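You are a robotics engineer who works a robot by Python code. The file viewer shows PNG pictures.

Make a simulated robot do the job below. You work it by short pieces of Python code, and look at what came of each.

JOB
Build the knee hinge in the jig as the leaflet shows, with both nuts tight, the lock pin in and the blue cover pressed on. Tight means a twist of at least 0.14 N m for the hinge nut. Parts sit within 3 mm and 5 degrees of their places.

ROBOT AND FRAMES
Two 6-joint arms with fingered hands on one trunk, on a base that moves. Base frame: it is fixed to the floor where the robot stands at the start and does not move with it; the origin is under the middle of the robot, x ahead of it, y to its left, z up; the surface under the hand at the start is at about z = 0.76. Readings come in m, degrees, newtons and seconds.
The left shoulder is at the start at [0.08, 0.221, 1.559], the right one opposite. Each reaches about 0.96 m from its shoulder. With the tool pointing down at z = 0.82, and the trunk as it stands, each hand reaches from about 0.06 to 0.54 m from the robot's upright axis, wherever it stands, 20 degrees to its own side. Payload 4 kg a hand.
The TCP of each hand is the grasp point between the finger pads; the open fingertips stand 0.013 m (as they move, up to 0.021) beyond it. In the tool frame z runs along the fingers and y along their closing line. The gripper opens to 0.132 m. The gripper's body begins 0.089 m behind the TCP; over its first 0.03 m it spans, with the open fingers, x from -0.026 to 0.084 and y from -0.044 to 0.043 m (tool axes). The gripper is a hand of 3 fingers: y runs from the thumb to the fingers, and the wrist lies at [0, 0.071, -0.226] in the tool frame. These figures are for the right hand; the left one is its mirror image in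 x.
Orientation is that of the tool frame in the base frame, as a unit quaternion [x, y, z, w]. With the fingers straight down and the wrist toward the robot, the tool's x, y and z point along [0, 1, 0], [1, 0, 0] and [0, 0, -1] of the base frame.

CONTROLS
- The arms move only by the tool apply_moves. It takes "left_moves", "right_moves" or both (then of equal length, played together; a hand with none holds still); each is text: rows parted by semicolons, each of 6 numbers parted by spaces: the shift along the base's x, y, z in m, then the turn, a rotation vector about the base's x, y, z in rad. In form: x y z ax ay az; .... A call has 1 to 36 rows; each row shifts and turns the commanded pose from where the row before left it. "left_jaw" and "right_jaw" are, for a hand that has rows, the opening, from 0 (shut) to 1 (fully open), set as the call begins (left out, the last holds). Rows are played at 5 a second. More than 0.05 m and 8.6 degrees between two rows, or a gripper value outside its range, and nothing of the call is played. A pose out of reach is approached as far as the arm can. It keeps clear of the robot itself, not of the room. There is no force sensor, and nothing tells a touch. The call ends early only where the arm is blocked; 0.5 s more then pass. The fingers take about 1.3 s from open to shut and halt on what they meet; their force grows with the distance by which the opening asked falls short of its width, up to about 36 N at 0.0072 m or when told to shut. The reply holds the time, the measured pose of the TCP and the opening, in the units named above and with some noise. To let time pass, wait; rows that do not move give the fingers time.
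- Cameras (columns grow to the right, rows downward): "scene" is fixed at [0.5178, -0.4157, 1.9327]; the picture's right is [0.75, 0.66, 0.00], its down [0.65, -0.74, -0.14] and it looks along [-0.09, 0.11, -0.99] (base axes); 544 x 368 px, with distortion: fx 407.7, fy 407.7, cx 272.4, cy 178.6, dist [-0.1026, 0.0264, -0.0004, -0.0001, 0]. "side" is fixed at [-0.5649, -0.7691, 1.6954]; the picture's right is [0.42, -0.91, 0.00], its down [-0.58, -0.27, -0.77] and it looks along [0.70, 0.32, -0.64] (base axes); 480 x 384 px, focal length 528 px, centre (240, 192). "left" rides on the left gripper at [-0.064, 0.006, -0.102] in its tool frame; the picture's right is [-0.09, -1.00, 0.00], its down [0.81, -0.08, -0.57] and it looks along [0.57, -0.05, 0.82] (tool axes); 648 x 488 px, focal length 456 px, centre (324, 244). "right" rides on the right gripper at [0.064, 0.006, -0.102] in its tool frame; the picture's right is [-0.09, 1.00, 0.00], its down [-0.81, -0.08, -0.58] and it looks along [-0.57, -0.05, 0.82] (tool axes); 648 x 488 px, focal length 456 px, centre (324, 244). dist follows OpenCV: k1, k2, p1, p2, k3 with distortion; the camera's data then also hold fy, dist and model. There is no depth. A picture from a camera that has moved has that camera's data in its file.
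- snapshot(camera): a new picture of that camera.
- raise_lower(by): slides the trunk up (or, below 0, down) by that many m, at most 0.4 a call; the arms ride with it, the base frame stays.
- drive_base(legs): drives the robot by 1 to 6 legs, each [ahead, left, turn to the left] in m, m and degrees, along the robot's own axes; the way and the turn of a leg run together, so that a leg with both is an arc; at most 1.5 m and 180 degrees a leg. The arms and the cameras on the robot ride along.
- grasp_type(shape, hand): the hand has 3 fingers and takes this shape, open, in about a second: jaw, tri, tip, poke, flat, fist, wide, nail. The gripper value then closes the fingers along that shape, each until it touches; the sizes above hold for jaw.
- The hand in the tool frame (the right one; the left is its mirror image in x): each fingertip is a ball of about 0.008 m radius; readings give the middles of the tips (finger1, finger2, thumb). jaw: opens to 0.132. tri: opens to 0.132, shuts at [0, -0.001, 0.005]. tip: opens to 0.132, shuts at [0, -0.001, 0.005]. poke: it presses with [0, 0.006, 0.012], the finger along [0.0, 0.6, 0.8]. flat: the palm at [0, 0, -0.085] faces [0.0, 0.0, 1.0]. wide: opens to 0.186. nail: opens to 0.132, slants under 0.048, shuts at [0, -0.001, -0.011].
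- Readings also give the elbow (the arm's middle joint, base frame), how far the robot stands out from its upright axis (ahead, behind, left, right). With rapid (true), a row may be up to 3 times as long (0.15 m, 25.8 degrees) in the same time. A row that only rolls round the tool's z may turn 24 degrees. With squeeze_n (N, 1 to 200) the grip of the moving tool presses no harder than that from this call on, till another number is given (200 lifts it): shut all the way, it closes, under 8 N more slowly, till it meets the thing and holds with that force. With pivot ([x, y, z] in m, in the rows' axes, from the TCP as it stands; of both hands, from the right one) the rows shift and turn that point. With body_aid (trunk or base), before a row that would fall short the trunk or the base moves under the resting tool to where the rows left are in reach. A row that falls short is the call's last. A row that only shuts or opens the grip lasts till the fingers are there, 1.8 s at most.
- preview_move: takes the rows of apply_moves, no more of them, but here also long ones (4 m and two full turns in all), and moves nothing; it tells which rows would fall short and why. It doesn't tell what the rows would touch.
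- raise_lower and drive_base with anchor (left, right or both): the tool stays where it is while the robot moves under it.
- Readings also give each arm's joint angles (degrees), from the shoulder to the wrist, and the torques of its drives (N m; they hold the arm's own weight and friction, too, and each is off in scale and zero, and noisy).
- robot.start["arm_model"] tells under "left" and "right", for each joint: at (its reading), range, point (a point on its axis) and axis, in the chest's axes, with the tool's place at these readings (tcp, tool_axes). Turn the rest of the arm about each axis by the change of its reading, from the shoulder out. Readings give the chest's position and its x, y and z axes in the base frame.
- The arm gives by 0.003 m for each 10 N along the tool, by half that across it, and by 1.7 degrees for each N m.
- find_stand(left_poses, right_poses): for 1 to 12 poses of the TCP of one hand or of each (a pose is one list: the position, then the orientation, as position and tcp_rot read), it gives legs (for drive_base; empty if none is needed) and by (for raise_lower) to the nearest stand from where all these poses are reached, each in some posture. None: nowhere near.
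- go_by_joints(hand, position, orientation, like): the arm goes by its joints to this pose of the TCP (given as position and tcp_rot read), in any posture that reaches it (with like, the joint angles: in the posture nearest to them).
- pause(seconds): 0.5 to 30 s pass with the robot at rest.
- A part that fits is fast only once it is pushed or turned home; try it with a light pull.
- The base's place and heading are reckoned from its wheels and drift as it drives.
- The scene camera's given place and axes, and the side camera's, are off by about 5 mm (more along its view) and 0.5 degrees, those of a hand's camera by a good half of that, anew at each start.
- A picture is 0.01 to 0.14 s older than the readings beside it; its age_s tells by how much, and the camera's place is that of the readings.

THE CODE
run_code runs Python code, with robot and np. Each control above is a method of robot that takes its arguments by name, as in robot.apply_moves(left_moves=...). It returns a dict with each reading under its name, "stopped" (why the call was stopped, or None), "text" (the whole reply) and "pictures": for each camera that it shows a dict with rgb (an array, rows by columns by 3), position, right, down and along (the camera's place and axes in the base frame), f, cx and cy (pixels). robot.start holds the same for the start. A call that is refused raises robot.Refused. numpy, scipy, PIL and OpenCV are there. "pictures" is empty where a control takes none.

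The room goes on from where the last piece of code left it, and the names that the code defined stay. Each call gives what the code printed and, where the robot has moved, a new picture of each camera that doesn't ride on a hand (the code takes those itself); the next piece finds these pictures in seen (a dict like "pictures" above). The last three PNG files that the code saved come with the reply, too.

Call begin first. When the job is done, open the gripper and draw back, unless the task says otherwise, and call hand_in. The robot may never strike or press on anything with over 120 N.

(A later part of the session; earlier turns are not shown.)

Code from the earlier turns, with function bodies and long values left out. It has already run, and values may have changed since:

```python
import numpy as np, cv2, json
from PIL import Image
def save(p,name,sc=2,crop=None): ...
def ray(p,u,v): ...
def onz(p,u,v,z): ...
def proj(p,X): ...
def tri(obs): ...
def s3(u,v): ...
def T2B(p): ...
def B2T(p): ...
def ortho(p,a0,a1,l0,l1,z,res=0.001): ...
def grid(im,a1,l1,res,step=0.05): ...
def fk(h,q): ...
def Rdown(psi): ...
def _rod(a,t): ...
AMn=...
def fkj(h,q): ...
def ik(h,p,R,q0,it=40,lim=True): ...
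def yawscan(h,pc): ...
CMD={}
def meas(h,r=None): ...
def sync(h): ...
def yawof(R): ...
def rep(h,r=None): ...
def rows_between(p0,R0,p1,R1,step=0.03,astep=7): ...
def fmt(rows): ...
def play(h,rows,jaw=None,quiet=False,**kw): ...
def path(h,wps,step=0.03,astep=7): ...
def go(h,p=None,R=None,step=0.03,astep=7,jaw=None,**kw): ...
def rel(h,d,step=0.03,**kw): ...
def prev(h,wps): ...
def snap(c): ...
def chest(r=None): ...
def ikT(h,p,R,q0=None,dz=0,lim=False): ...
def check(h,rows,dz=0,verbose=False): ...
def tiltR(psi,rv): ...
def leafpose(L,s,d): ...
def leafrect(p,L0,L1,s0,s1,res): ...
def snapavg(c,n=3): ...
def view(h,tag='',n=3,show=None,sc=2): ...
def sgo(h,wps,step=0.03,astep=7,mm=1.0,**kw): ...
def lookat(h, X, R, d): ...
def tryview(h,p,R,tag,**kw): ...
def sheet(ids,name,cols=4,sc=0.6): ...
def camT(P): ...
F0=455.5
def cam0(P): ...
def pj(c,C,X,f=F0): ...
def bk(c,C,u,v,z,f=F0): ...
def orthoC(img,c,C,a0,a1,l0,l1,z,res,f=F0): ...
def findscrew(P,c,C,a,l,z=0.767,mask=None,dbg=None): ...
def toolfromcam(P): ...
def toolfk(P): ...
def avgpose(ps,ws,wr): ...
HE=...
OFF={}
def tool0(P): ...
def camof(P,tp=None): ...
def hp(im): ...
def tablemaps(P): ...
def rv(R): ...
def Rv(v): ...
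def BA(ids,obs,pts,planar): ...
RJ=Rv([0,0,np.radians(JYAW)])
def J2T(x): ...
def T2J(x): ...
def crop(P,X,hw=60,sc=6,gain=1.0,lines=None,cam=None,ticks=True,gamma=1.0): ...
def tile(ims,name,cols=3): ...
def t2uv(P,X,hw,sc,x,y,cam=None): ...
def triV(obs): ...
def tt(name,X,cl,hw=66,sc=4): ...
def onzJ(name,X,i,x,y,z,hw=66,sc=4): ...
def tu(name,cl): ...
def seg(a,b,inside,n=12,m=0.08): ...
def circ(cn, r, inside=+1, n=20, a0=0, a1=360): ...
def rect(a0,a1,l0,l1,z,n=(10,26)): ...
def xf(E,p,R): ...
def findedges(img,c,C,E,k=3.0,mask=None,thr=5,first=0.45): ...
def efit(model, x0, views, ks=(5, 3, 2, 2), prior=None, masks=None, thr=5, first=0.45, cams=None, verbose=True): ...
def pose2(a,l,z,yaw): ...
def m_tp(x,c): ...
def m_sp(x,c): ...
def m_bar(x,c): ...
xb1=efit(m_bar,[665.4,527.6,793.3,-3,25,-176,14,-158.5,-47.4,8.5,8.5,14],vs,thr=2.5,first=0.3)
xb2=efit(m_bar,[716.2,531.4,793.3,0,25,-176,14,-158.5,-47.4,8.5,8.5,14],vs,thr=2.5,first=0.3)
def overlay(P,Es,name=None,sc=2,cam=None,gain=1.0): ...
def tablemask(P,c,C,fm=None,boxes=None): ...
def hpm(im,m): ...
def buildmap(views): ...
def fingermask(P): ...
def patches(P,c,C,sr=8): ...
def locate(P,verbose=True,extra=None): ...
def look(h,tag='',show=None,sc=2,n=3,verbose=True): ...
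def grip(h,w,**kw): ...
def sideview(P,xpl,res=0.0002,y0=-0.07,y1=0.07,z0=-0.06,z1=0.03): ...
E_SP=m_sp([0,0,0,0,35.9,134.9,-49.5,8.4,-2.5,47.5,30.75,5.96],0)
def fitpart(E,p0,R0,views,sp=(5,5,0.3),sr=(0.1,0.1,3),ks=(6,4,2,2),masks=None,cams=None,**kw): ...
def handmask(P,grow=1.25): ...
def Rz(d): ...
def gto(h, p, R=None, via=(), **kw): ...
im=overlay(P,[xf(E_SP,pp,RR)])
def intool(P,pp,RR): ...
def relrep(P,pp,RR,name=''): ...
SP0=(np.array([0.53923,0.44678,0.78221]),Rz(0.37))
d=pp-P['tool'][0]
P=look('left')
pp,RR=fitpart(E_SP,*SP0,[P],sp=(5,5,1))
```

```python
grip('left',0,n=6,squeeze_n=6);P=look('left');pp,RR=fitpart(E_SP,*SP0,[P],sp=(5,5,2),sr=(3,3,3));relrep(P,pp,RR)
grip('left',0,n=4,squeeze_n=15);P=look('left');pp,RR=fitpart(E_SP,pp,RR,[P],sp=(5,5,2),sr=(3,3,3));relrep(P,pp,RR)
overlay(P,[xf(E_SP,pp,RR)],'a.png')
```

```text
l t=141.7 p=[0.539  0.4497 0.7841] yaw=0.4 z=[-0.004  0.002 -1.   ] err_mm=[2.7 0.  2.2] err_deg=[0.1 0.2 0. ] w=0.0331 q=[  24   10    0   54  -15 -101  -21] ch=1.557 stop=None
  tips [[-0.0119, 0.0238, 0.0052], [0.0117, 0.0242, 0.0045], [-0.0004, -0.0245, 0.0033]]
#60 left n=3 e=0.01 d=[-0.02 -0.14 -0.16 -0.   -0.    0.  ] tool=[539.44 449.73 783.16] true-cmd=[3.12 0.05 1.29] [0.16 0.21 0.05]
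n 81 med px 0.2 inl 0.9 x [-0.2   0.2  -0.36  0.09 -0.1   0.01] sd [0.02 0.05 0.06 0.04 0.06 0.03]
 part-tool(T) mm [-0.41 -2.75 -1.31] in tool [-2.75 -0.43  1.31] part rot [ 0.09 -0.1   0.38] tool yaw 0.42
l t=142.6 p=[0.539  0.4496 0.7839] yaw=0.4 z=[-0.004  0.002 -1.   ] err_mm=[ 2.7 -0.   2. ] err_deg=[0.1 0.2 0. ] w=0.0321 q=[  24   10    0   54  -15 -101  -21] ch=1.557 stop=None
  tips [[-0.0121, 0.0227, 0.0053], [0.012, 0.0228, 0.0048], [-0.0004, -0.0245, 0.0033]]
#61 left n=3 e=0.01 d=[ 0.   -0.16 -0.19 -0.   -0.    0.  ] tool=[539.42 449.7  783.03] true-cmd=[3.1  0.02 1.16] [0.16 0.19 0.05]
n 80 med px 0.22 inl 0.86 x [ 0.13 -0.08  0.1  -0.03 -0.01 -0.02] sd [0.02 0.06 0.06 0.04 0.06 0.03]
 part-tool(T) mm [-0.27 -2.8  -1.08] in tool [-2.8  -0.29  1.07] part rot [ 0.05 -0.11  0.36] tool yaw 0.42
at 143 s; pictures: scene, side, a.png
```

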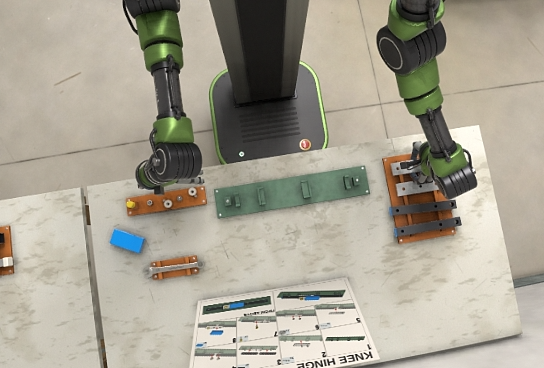

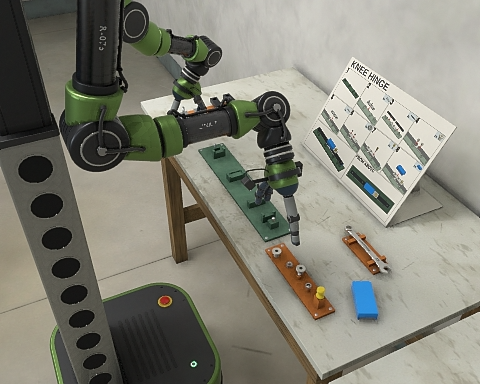

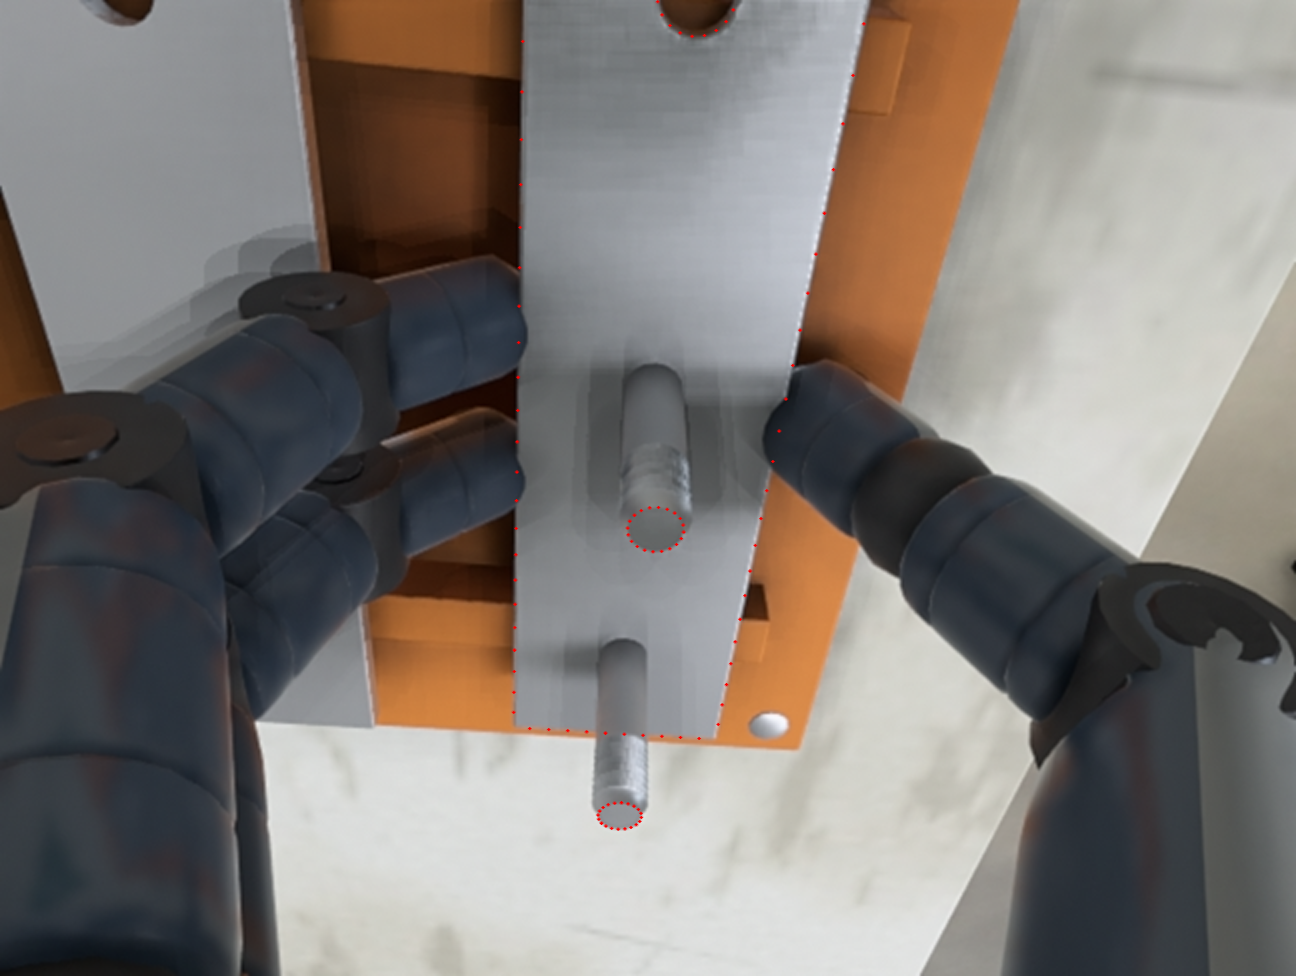

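```python
HELD={}
def heldfit(P,E,h=None,sp=(2,2,2),sr=(4,4,3),ks=(6,4,2,2),**kw):
    h=h or P['h'];p,R=P['tool'];a,b=HELD[h]
    pp,RR=fitpart(E,p+R@a,R@b,[P],sp=sp,sr=sr,ks=ks,**kw);HELD[h]=intool(P,pp,RR);relrep(P,pp,RR);return pp,RR
HELD['left']=intool(P,pp,RR)
rel('left',(0,0,0.010),step=0.003);P=look('left');pp,RR=heldfit(P,E_SP)
rel('left',(0,0,0.035),step=0.008);P=look('left');pp,RR=heldfit(P,E_SP)
overlay(P,[xf(E_SP,pp,RR)],'a.png')
```

```text
l t=144.0 p=[0.5394 0.45   0.7932] yaw=0.4 z=[-0.004  0.002 -1.   ] err_mm=[3.  0.3 1.3] err_deg=[0.1 0.2 0. ] w=0.0321 q=[  24    9    0   57  -15 -103  -22] ch=1.557 stop=None
#62 left n=3 e=0.01 d=[ 0.1   0.08  0.06  0.   -0.   -0.  ] tool=[539.53 450.13 792.77] true-cmd=[3.2  0.45 0.9 ] [0.09 0.21 0.05]
n 79 med px 0.15 inl 0.81 x [ 0.14 -0.73  0.53 -0.36  0.08  0.1 ] sd [0.02 0.04 0.05 0.04 0.06 0.03]
 part-tool(T) mm [-0.13 -3.53 -0.55] in tool [-3.53 -0.16  0.54] part rot [-0.38 -0.01  0.46] tool yaw 0.42
l t=145.4 p=[0.5393 0.449  0.8293] yaw=0.4 z=[-0.004  0.002 -1.   ] err_mm=[ 2.9 -0.7  2.4] err_deg=[0.1 0.2 0. ] w=0.0321 q=[  24    6    0   68  -16 -110  -24] ch=1.557 stop=None
#63 left n=0 e=0.00 d=[0. 0. 0. 0. 0. 0.] tool=[539.55 449.77 827.92] true-cmd=[3.23 0.09 1.05] [0.11 0.23 0.02]
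n 84 med px 0.23 inl 0.8 x [-0.09  0.98 -0.93  0.27  0.03 -0.13] sd [0.02 0.06 0.06 0.04 0.06 0.03]
 part-tool(T) mm [-0.22 -2.54 -1.48] in tool [-2.54 -0.24  1.48] part rot [-0.09  0.03  0.29] tool yaw 0.39
at 145 s; pictures: scene, side, a.png
```

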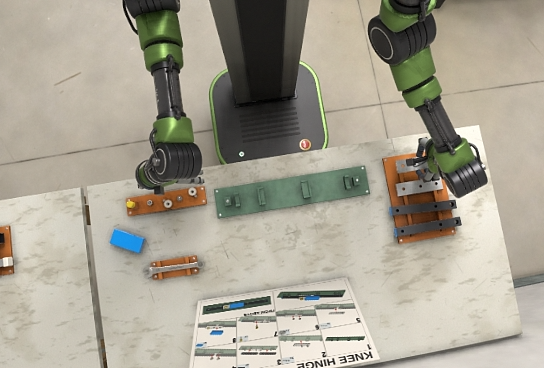

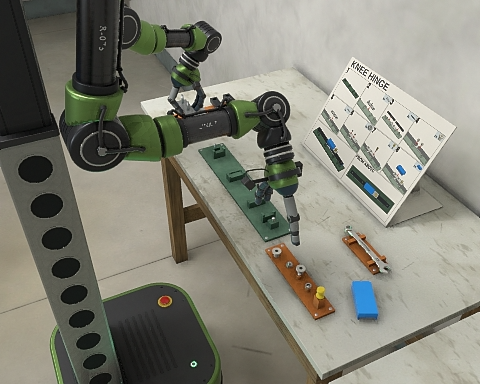

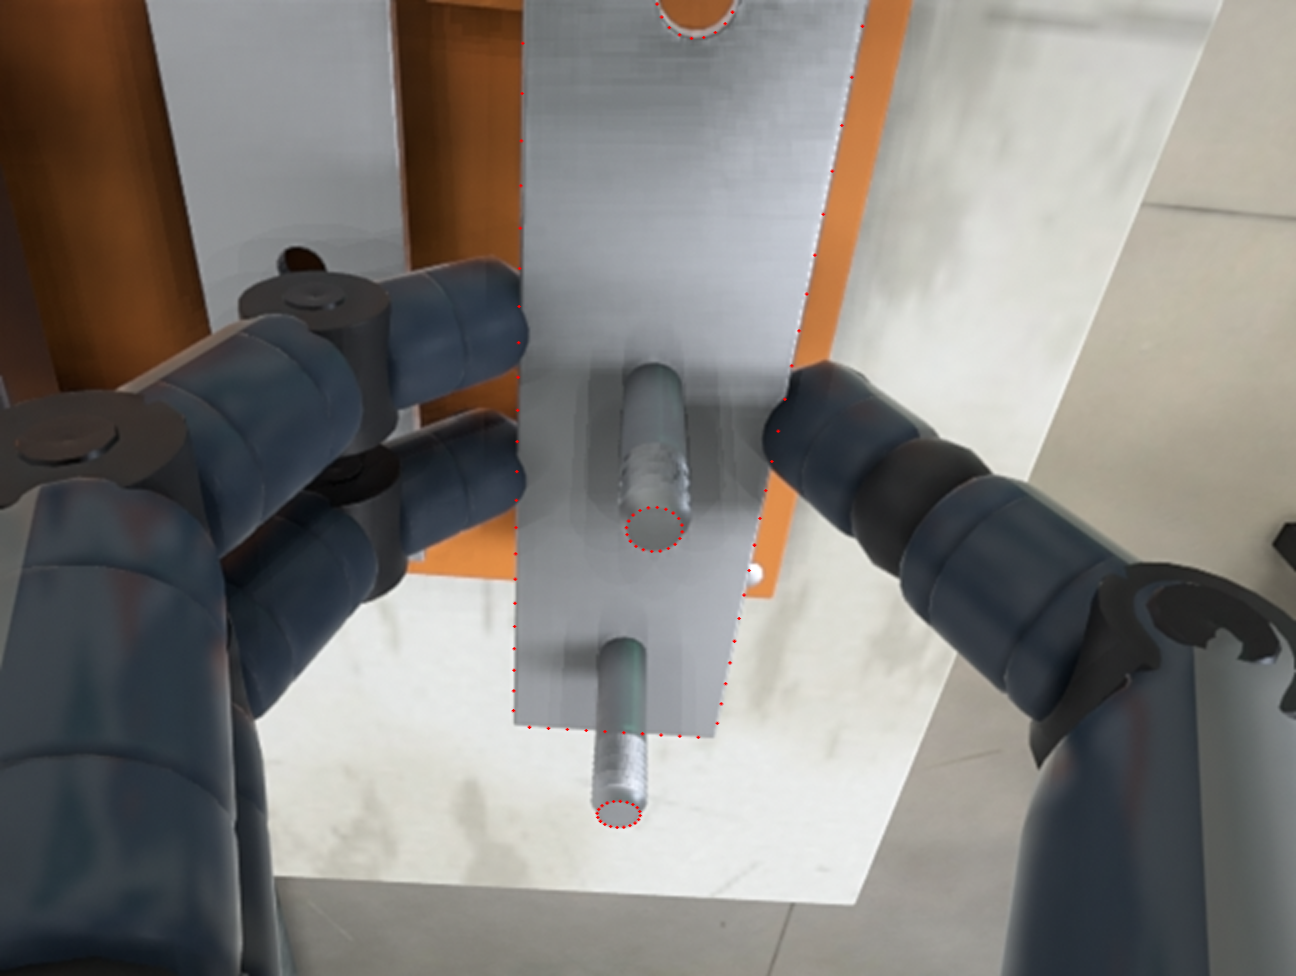

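```python
HELD['left']=(np.array([-0.0028,-0.00027,0.00115]),Rdown(0.42).T@Rz(0.38)@Rv(np.radians([-0.1,-0.15,0])))
def toolfor(h,pp,RR):
    a,b=HELD[h];R=RR@b.T;return pp-R@a,R
SPJ=(J2T([0,-0.0224,0.7882]),RJ.copy())
p,R=toolfor('left',SPJ[0]+[0,0,0.02],SPJ[1]);print(p,np.degrees(rv(R@Rdown(0).T)))
gto('left',p,R,via=[((0.60,0.36,0.832),None),((0.60,0.2,0.832),None),((0.56,0.08,0.83),None)],step=0.025)
p,R=lookat('right',(0.557,0.01,0.79),tiltR(145,[15,0,0]),0.25);print(p)
sgo('right',[(p,R)])
PR=look('right');P=look('left');pp,RR=heldfit(P,E_SP,sp=(.3,.3,.3))
p2,R2=fitpart(E_SP,pp,RR,[PR],sp=(3,3,3),sr=(3,3,3));print((T2J(pp)*1e3).round(2),(T2J(p2)*1e3).round(2),np.degrees(rv(R2)))
overlay(P,[xf(E_SP,pp,RR)],'a.png');overlay(PR,[xf(E_SP,p2,R2)],'b.png')
```

```text
[0.5577 0.0686 0.8094] [0.0996 0.1503 0.3765]
l t=149.9 p=[0.5572 0.0662 0.8106] yaw=0.3 z=[-0.003  0.003 -1.   ] err_mm=[ 2.6 -2.1  1.9] err_deg=[ 0.1  0.  -0.1] w=0.0321 q=[ -31   16    0   50   20 -102   29] ch=1.558 stop=None
[ 0.5066 -0.0752  0.8738]
r t=152.2 p=[ 0.5065 -0.0727  0.8739] yaw=146.0 z=[-0.     0.258 -0.966] err_mm=[-0.1  2.5  0.1] err_deg=[-0.  -0.   0.1] w=0.1320 q=[ -17  -25    0  105  -22  -53 -115] ch=1.558 stop=None
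#64 right n=406 e=0.08 d=[-0.22  0.69 -0.07  0.02  0.04 -0.01] tool=[506.41 -72.39 874.16] true-cmd=[-0.23  2.79  0.33] [ 0.01  0.1  -0.01]
#65 left n=113 e=0.08 d=[-0.06 -0.95  0.81  0.04  0.05  0.06] tool=[557.63  66.93 810.78] true-cmd=[ 3.08 -1.37  2.11] [0.07 0.07 0.07]
n 83 med px 0.19 inl 0.9 x [ 0.11 -0.01 -0.08 -0.23  0.13  0.01] sd [0.02 0.08 0.07 0.04 0.05 0.02]
 part-tool(T) mm [-0.15 -2.81 -1.24] in tool [-2.81 -0.16  1.23] part rot [-0.15  0.21  0.42] tool yaw 0.45
n 116 med px 0.16 inl 0.81 x [-0.15 -0.   -0.03  0.09  0.35  0.04] sd [0.12 0.25 0.17 0.07 0.13 0.08]
[  0.03 -24.11 809.53] [ -0.12 -24.11 809.5 ] [-0.0661  0.5569  0.4541]
at 152 s; pictures: scene, side, a.png, b.png
```

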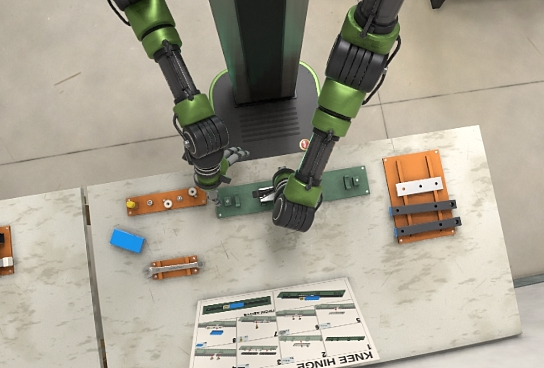

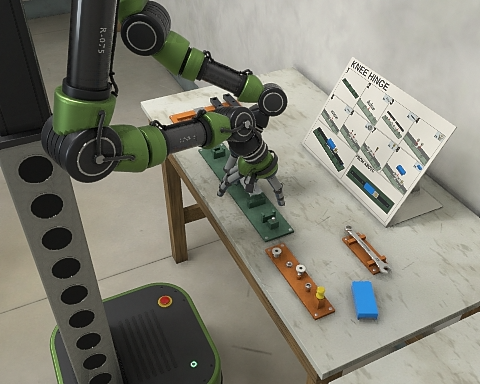

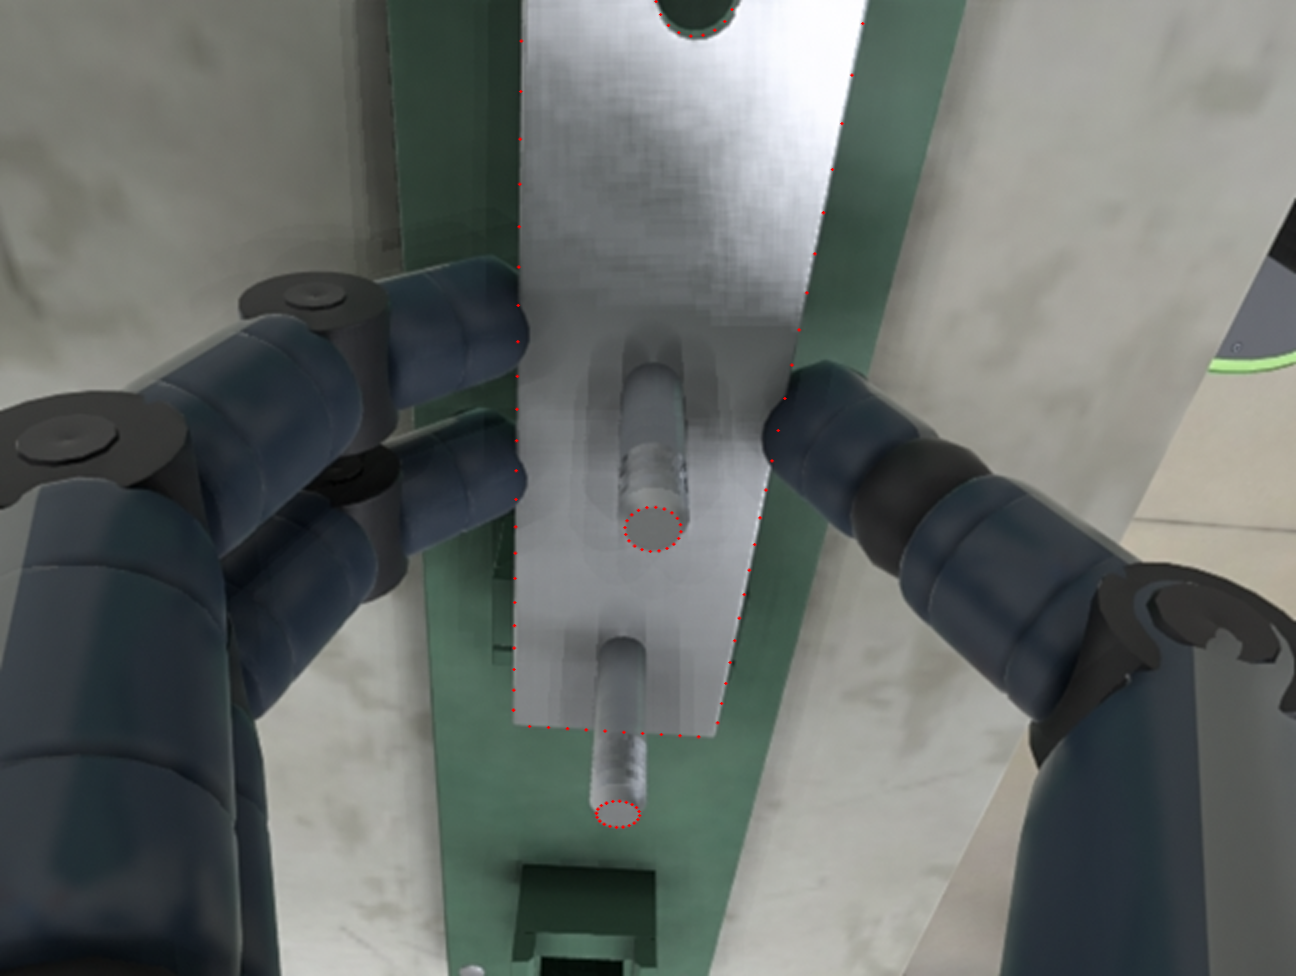

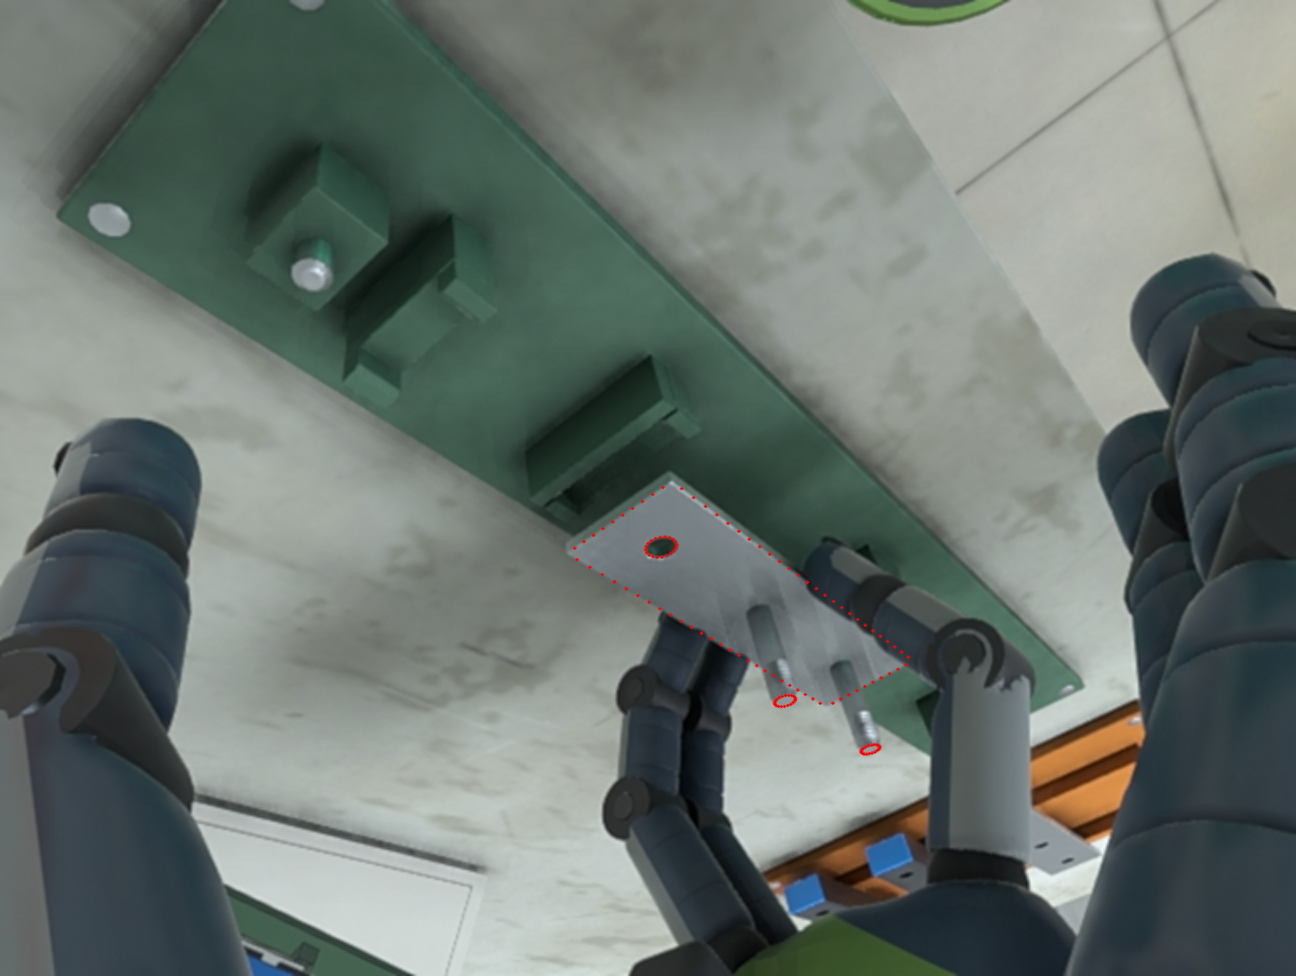

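```python
def both(h,E,obs=True,sp=(1,1,1),sr=(2,2,2),**kw):
    o='right' if h=='left' else 'left'
    P=look(h,verbose=False);vs=[P]
    if obs: vs.append(look(o,verbose=False))
    p,R=P['tool'];a,b=HELD[h]
    pp,RR=fitpart(E,p+R@a,R@b,vs,sp=sp,sr=sr,ks=(4,2,2),**kw);HELD[h]=intool(P,pp,RR)
    print('  part in J',(T2J(pp)*1e3).round(2),'rot',np.degrees(rv(RJ.T@RR)).round(2),'in tool',(HELD[h][0]*1e3).round(2),'true-cmd',((p-P['cmd'][0])*1e3).round(2),'n',[x['nloc'] for x in vs])
    return pp,RR,vs
def correct(h,pp,RR,tp,tR,step=0.004,rot=True,**kw):
    dR=tR@RR.T if rot else np.eye(3);p,R=CMD[h];tool=pp-(RR@HELD[h][1].T)@HELD[h][0]
    newtool=tp+dR@(tool-pp)
    return sgo(h,[(p+newtool-tool,dR@R)],step=step,quiet=True,**kw)
for dz in (0.008,0.0055):
    correct('left',pp,RR,SPJ[0]+[0,0,dz],SPJ[1]);pp,RR,vs=both('left',E_SP)
overlay(vs[0],[xf(E_SP,pp,RR)],'a.png');overlay(vs[1],[xf(E_SP,pp,RR)],'b.png')
```

```text
n 204 med px 0.22 inl 0.82 x [ 0.01 -0.35  0.33 -0.09  0.02 -0.01] sd [0.02 0.05 0.04 0.03 0.05 0.02]
  part in J [ -0.52 -22.25 796.37] rot [-0.15  0.23  0.06] in tool [-3.16 -0.16  0.9 ] true-cmd [ 2.54 -0.88  1.95] n [79, 393]
n 207 med px 0.19 inl 0.87 x [ 0.    0.1  -0.13  0.08 -0.01  0.  ] sd [0.02 0.05 0.04 0.03 0.05 0.02]
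  part in J [  0.5  -22.73 794.11] rot [-0.2  -0.19 -0.42] in tool [-3.06 -0.16  1.04] true-cmd [ 3.06 -1.3   2.48] n [73, 391]
at 154 s; pictures: scene, side, a.png, b.png
```

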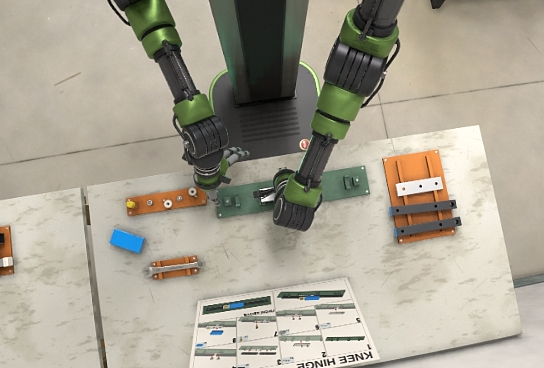

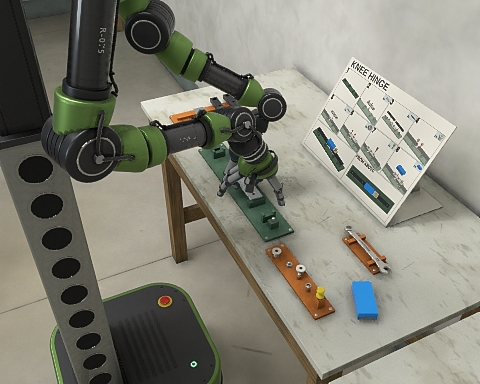

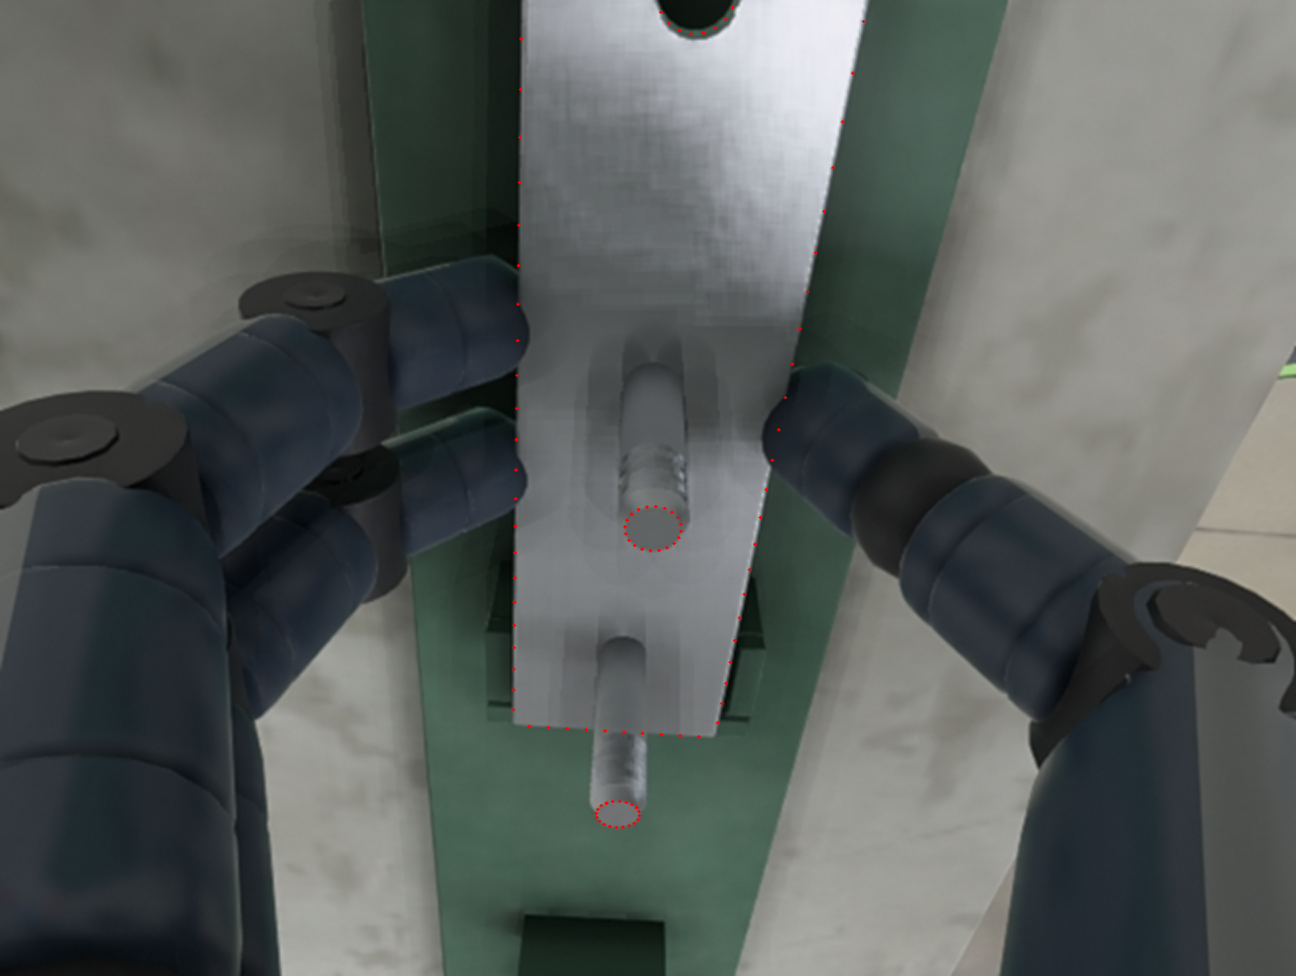

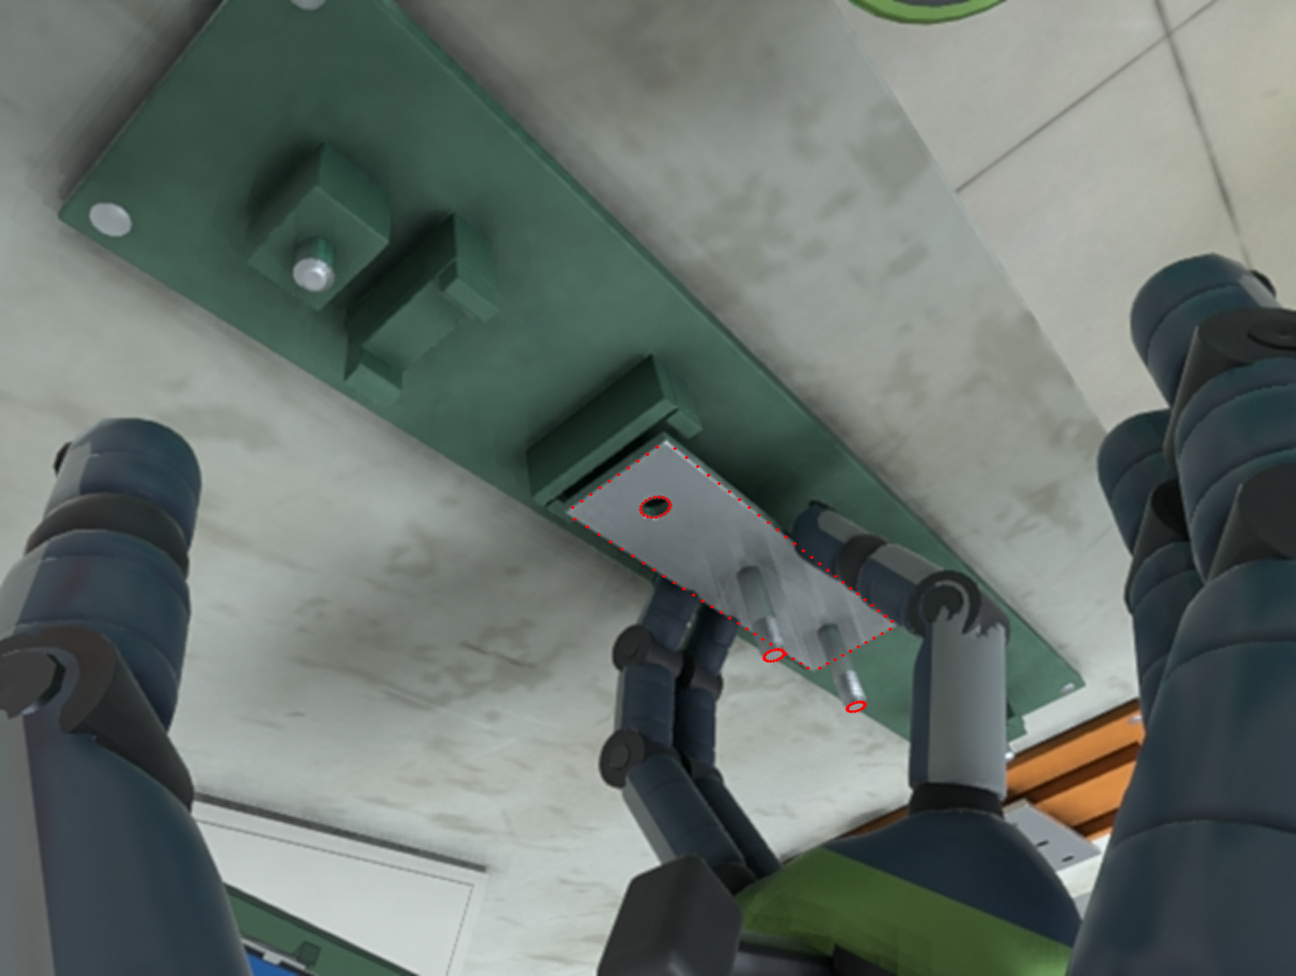

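```python
def corr2(h,pp,RR,tp,tR,g=0.6,gr=0.5,**kw):
    tp2=pp+(tp-pp)*[g,g,1];tR2=Rv(gr*rv(tR@RR.T))@RR
    return correct(h,pp,RR,tp2,tR2,**kw)
corr2('left',pp,RR,SPJ[0]+[0,0,0.002],SPJ[1],step=0.002);pp,RR,vs=both('left',E_SP)
corr2('left',pp,RR,SPJ[0]+[0,0,-0.0003],SPJ[1],g=0.4,gr=0,step=0.001);pp,RR,vs=both('left',E_SP)
overlay(vs[0],[xf(E_SP,pp,RR)],'a.png');overlay(vs[1],[xf(E_SP,pp,RR)],'b.png')
```

```text
n 208 med px 0.21 inl 0.87 x [ 0.01 -0.06  0.08 -0.05  0.    0.  ] sd [0.02 0.05 0.05 0.03 0.06 0.03]
  part in J [  0.22 -22.7  790.06] rot [ 0.32 -0.27  0.06] in tool [-3.11 -0.15  0.96] true-cmd [ 3.06 -1.42  2.28] n [63, 391]
n 207 med px 0.16 inl 0.88 x [ 0.15  0.11  0.16 -0.2   0.17 -0.  ] sd [0.02 0.05 0.04 0.03 0.05 0.02]
  part in J [ -0.15 -22.09 788.27] rot [ 0.08 -0.03  0.07] in tool [-3.    0.01  0.8 ] true-cmd [ 2.62 -1.05  2.49] n [57, 392]
at 156 s; pictures: scene, side, a.png, b.png
```

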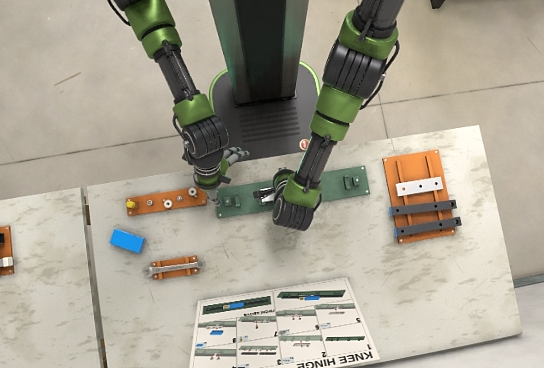

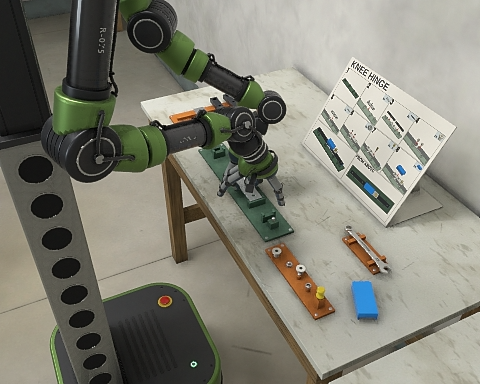

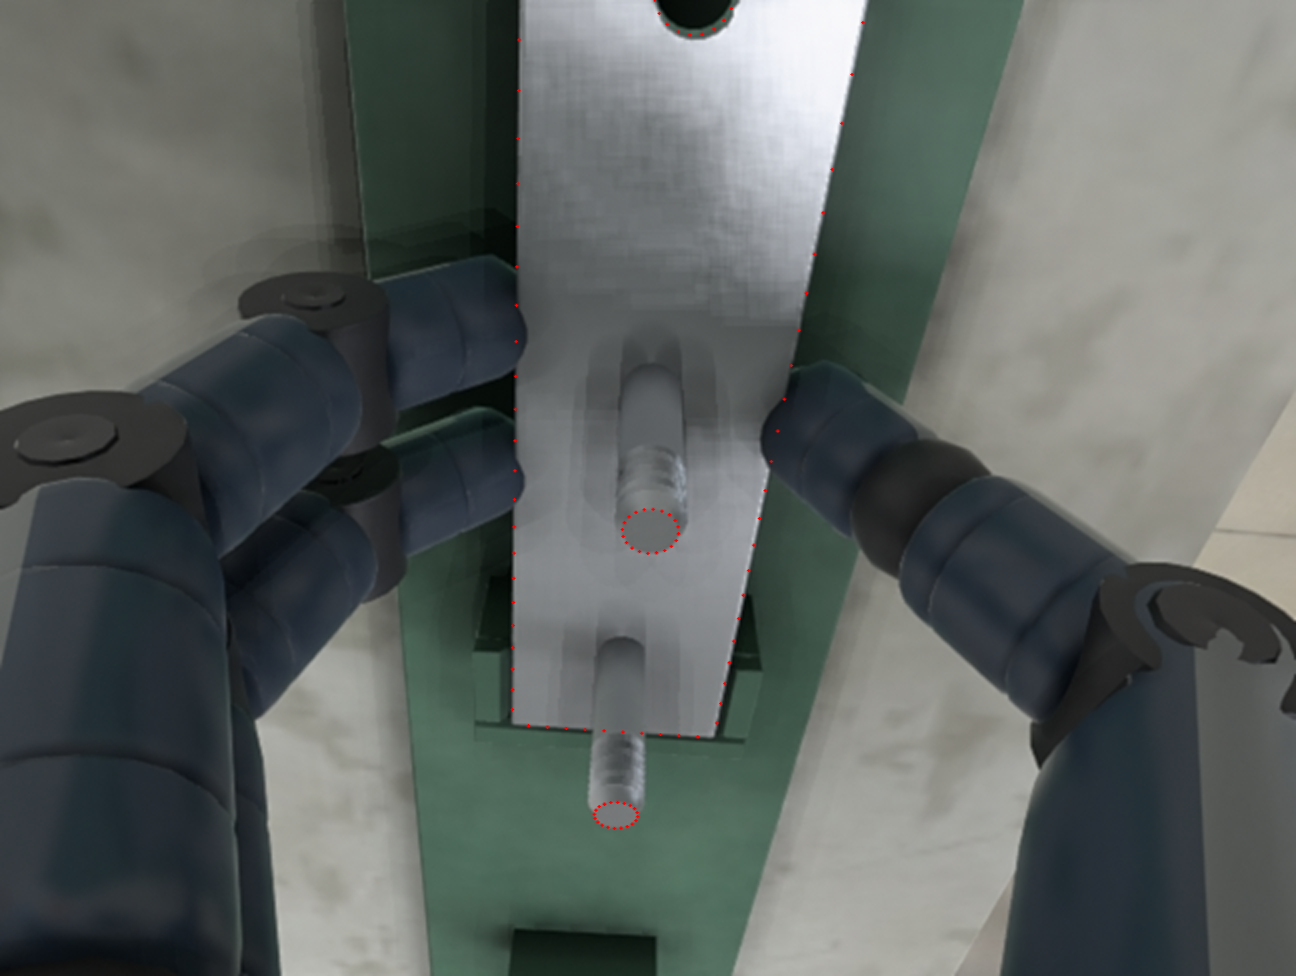

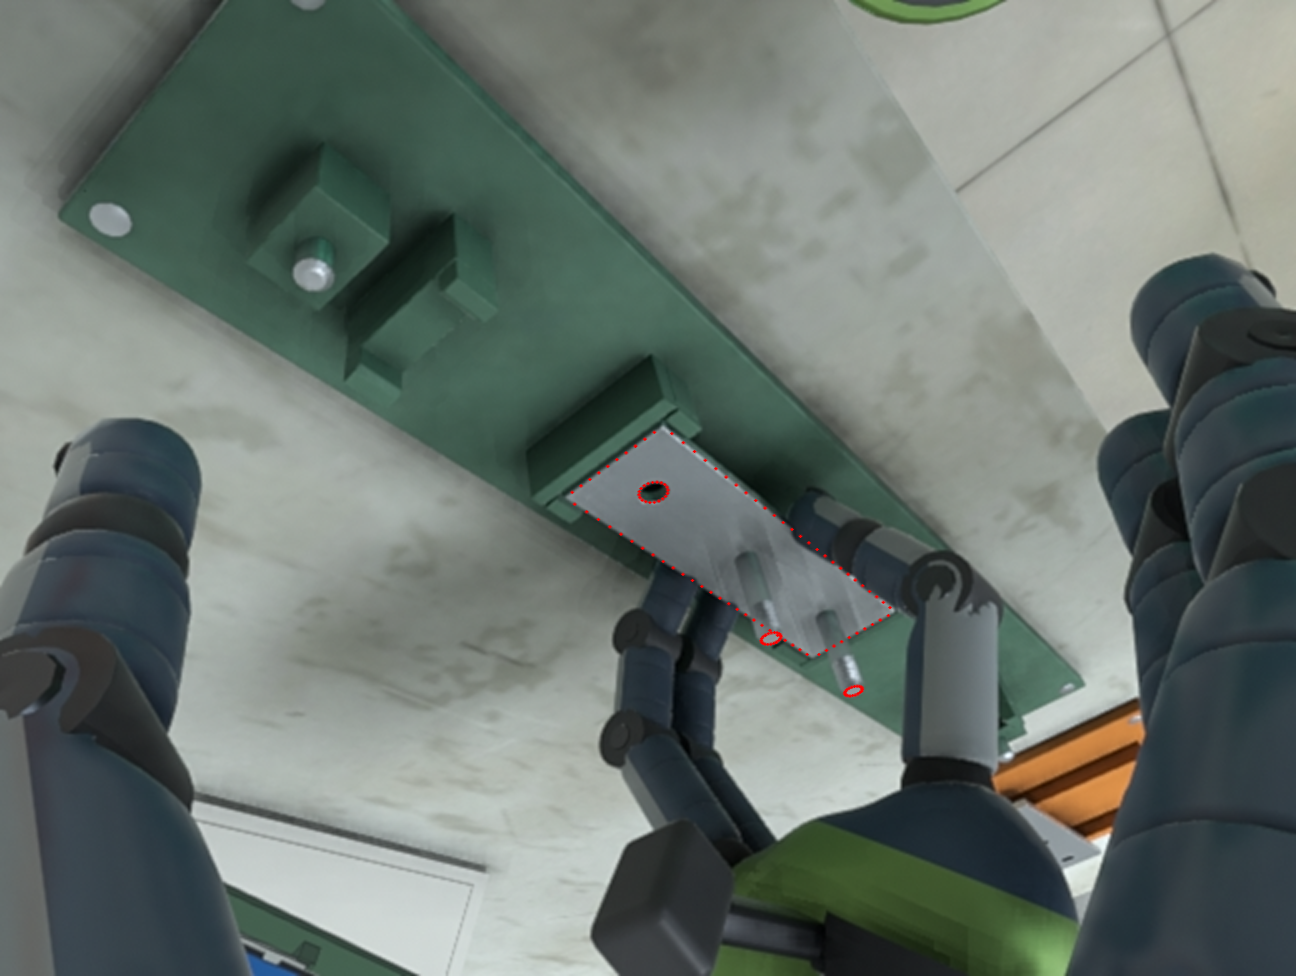

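```python
rel('left',(0,0,-0.001),step=0.001,quiet=True);pp,RR,vs=both('left',E_SP)
grip('left',0.046,n=5)
rel('left',(0,0,0.045),step=0.01)
P=look('left');PR=look('right')
pp,RR=fitpart(E_SP,pp,RR,[P,PR],sp=(2,2,2),sr=(2,2,2));print((T2J(pp)*1e3).round(2),np.degrees(rv(RJ.T@RR)))
SPF=(pp,RR);STUD=[pp+RR@np.array([0,s,0]) for s in (0.0475,-0.0025)];print([(T2J(s)*1e3).round(2) for s in STUD])
overlay(P,[xf(E_SP,pp,RR)],'a.png')
```

```text
n 206 med px 0.18 inl 0.88 x [ 0.18 -0.08  0.69  0.01  0.06 -0.01] sd [0.02 0.05 0.04 0.03 0.05 0.02]
  part in J [  0.01 -22.06 788.25] rot [ 0.09 -0.06  0.08] in tool [-3.07  0.19  0.11] true-cmd [ 2.59 -0.94  2.77] n [58, 391]
l t=158.3 p=[0.557  0.0685 0.7876] yaw=0.4 z=[ 0.003  0.012 -1.   ] err_mm=[ 2.4 -1.7  2. ] err_deg=[ 0.2  0.  -0. ] w=0.0448 q=[-31  19   0  41  19 -96  27] ch=1.558 stop=None
  tips [[-0.0125, 0.0312, 0.0053], [0.0117, 0.0316, 0.0049], [-0.0003, -0.0323, 0.0043]]
l t=159.8 p=[0.5567 0.0686 0.8331] yaw=0.4 z=[ 0.004  0.014 -1.   ] err_mm=[ 2.  -1.6  2.5] err_deg=[ 0.3 -0.  -0. ] w=0.0448 q=[ -31   13    0   58   20 -106   31] ch=1.558 stop=None
#76 left n=192 e=0.08 d=[-0.31 -0.92  0.9  -0.03 -0.04  0.03] tool=[557.1   69.06 833.26] true-cmd=[ 2.46 -1.12  2.64] [ 0.16 -0.03  0.02]
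#77 right n=420 e=0.07 d=[-0.13  0.59  0.06  0.    0.05 -0.02] tool=[506.55 -72.55 874.34] true-cmd=[-0.09  2.64  0.51] [ 0.09  0.09 -0.05]
n 209 med px 0.19 inl 0.88 x [ 0.01  0.03  0.01 -0.01 -0.03 -0.04] sd [0.02 0.05 0.05 0.04 0.06 0.03]
[  0.02 -22.03 788.25] [ 0.0752 -0.0801  0.048 ]
[array([ -0.02,  25.47, 788.32]), array([  0.02, -24.53, 788.25])]
at 160 s; pictures: scene, side, a.png
```

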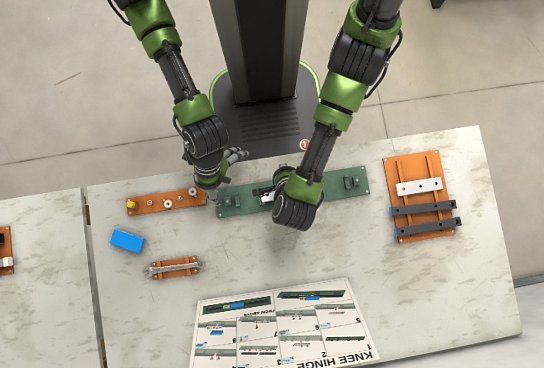

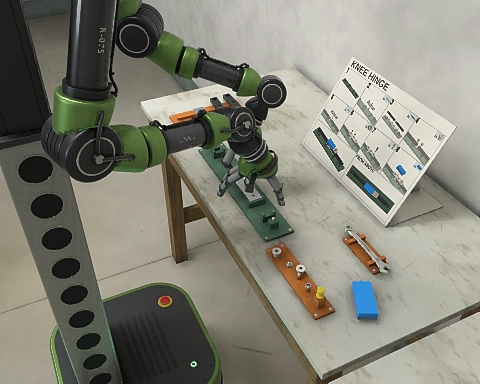

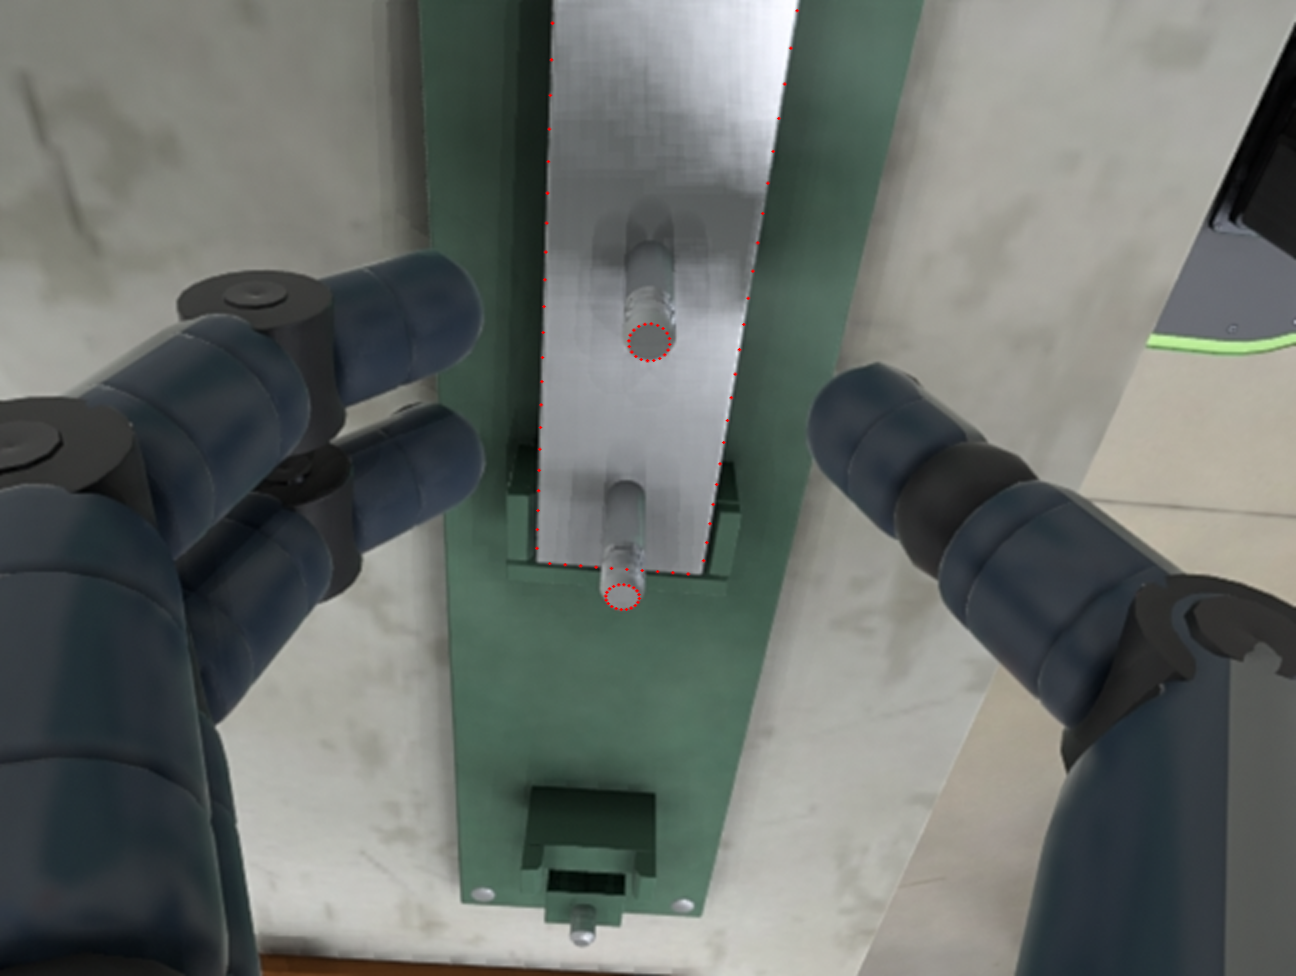

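```python
B1=pose2(*xb1[:4]);B2=pose2(*xb2[:4])
def reach(h,p,psi,dzs=(0,-0.03,-0.06,-0.09)):
    for dz in dzs:
        q=AMn[h]['at'].copy();q[3]=60;q[1]=20
        for s in np.linspace(0,psi,8): q,e=ikT(h,np.array(p)-[0.06*(1-abs(s/psi) if psi else 0),0,0],Rdown(s),q,dz)
        print(h,np.round(p,3),psi,'dz',dz,q.round(0),'' if e<1e-3 else 'FAIL')
g1=B1[0]+B1[1]@[0,-0.083,0];g2=B2[0]+B2[1]@[0,-0.083,0]
reach('left',g1,-2.7);reach('left',g1,177);reach('left',g2,180)
reach('left',J2T([0,-0.108,0.804]),0,(0,-0.03));reach('left',J2T([0,-0.108,0.845]),0,(0,-0.03));reach('left',J2T([0,0.108,0.804]),0,(0,-0.03));reach('left',J2T([0,0.108,0.845]),0,(0,-0.03));reach('left',J2T([0,0.108,0.845]),-180,(0,-0.03))
```

```text
left [0.661 0.444 0.794] -2.7 dz 0 [ 17.  46.   0.  -6. -12. -79. -13.] FAIL
left [0.661 0.444 0.794] -2.7 dz -0.03 [ 17.  34.   0.  23. -13. -95. -17.] 
left [0.661 0.444 0.794] -2.7 dz -0.06 [  17.   27.    0.   42.  -13. -106.  -19.] 
left [0.661 0.444 0.794] -2.7 dz -0.09 [  17.   23.    0.   53.  -14. -114.  -21.] 
left [0.661 0.444 0.794] 177 dz 0 [ 25.   6.   0.  61.  32. -34. 131.] 
left [0.661 0.444 0.794] 177 dz -0.03 [ 25.   3.   0.  69.  28. -40. 136.] 
left [0.661 0.444 0.794] 177 dz -0.06 [ 25.   2.   0.  77.  25. -45. 140.] 
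left [0.661 0.444 0.794] 177 dz -0.09 [ 25.   0.   0.  84.  23. -50. 143.] 
left [0.716 0.447 0.794] 180 dz 0 [ 22.  49.   0. -23. 130. -18.  32.] 
left [0.716 0.447 0.794] 180 dz -0.03 [ 22.  12.   0.  58.  24. -35. 143.] 
left [0.716 0.447 0.794] 180 dz -0.06 [ 22.  10.   0.  67.  21. -41. 147.] 
left [0.716 0.447 0.794] 180 dz -0.09 [ 22.   8.   0.  74.  19. -46. 150.] 
left [ 0.558 -0.02   0.804] 0 dz 0 [-39.  39.   0.   8.  24. -81.  28.] 
left [ 0.558 -0.02   0.804] 0 dz -0.03 [-39.  26.   0.  40.  24. -98.  36.] 
left [ 0.558 -0.02   0.845] 0 dz 0 [ -39.   24.    0.   45.   25. -101.   37.] 
left [ 0.558 -0.02   0.845] 0 dz -0.03 [ -39.   21.    0.   55.   25. -107.   40.] 
left [0.557 0.196 0.804] 0 dz 0 [ -14.    8.    0.   61.    9. -107.   14.] 
left [0.557 0.196 0.804] 0 dz -0.03 [ -14.    5.    0.   69.   10. -113.   15.] 
left [0.557 0.196 0.845] 0 dz 0 [ -14.    4.    0.   72.   10. -115.   15.] 
left [0.557 0.196 0.845] 0 dz -0.03 [ -14.    3.    0.   79.   11. -121.   16.] 
left [0.557 0.196 0.845] -180 dz 0 [ -22.  -16.    0.   93.  -21.  -41. -146.] 
left [0.557 0.196 0.845] -180 dz -0.03 [ -22.  -18.    0.   99.  -20.  -45. -149.]
at 160 s; pictures: none, as the robot has not moved
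```

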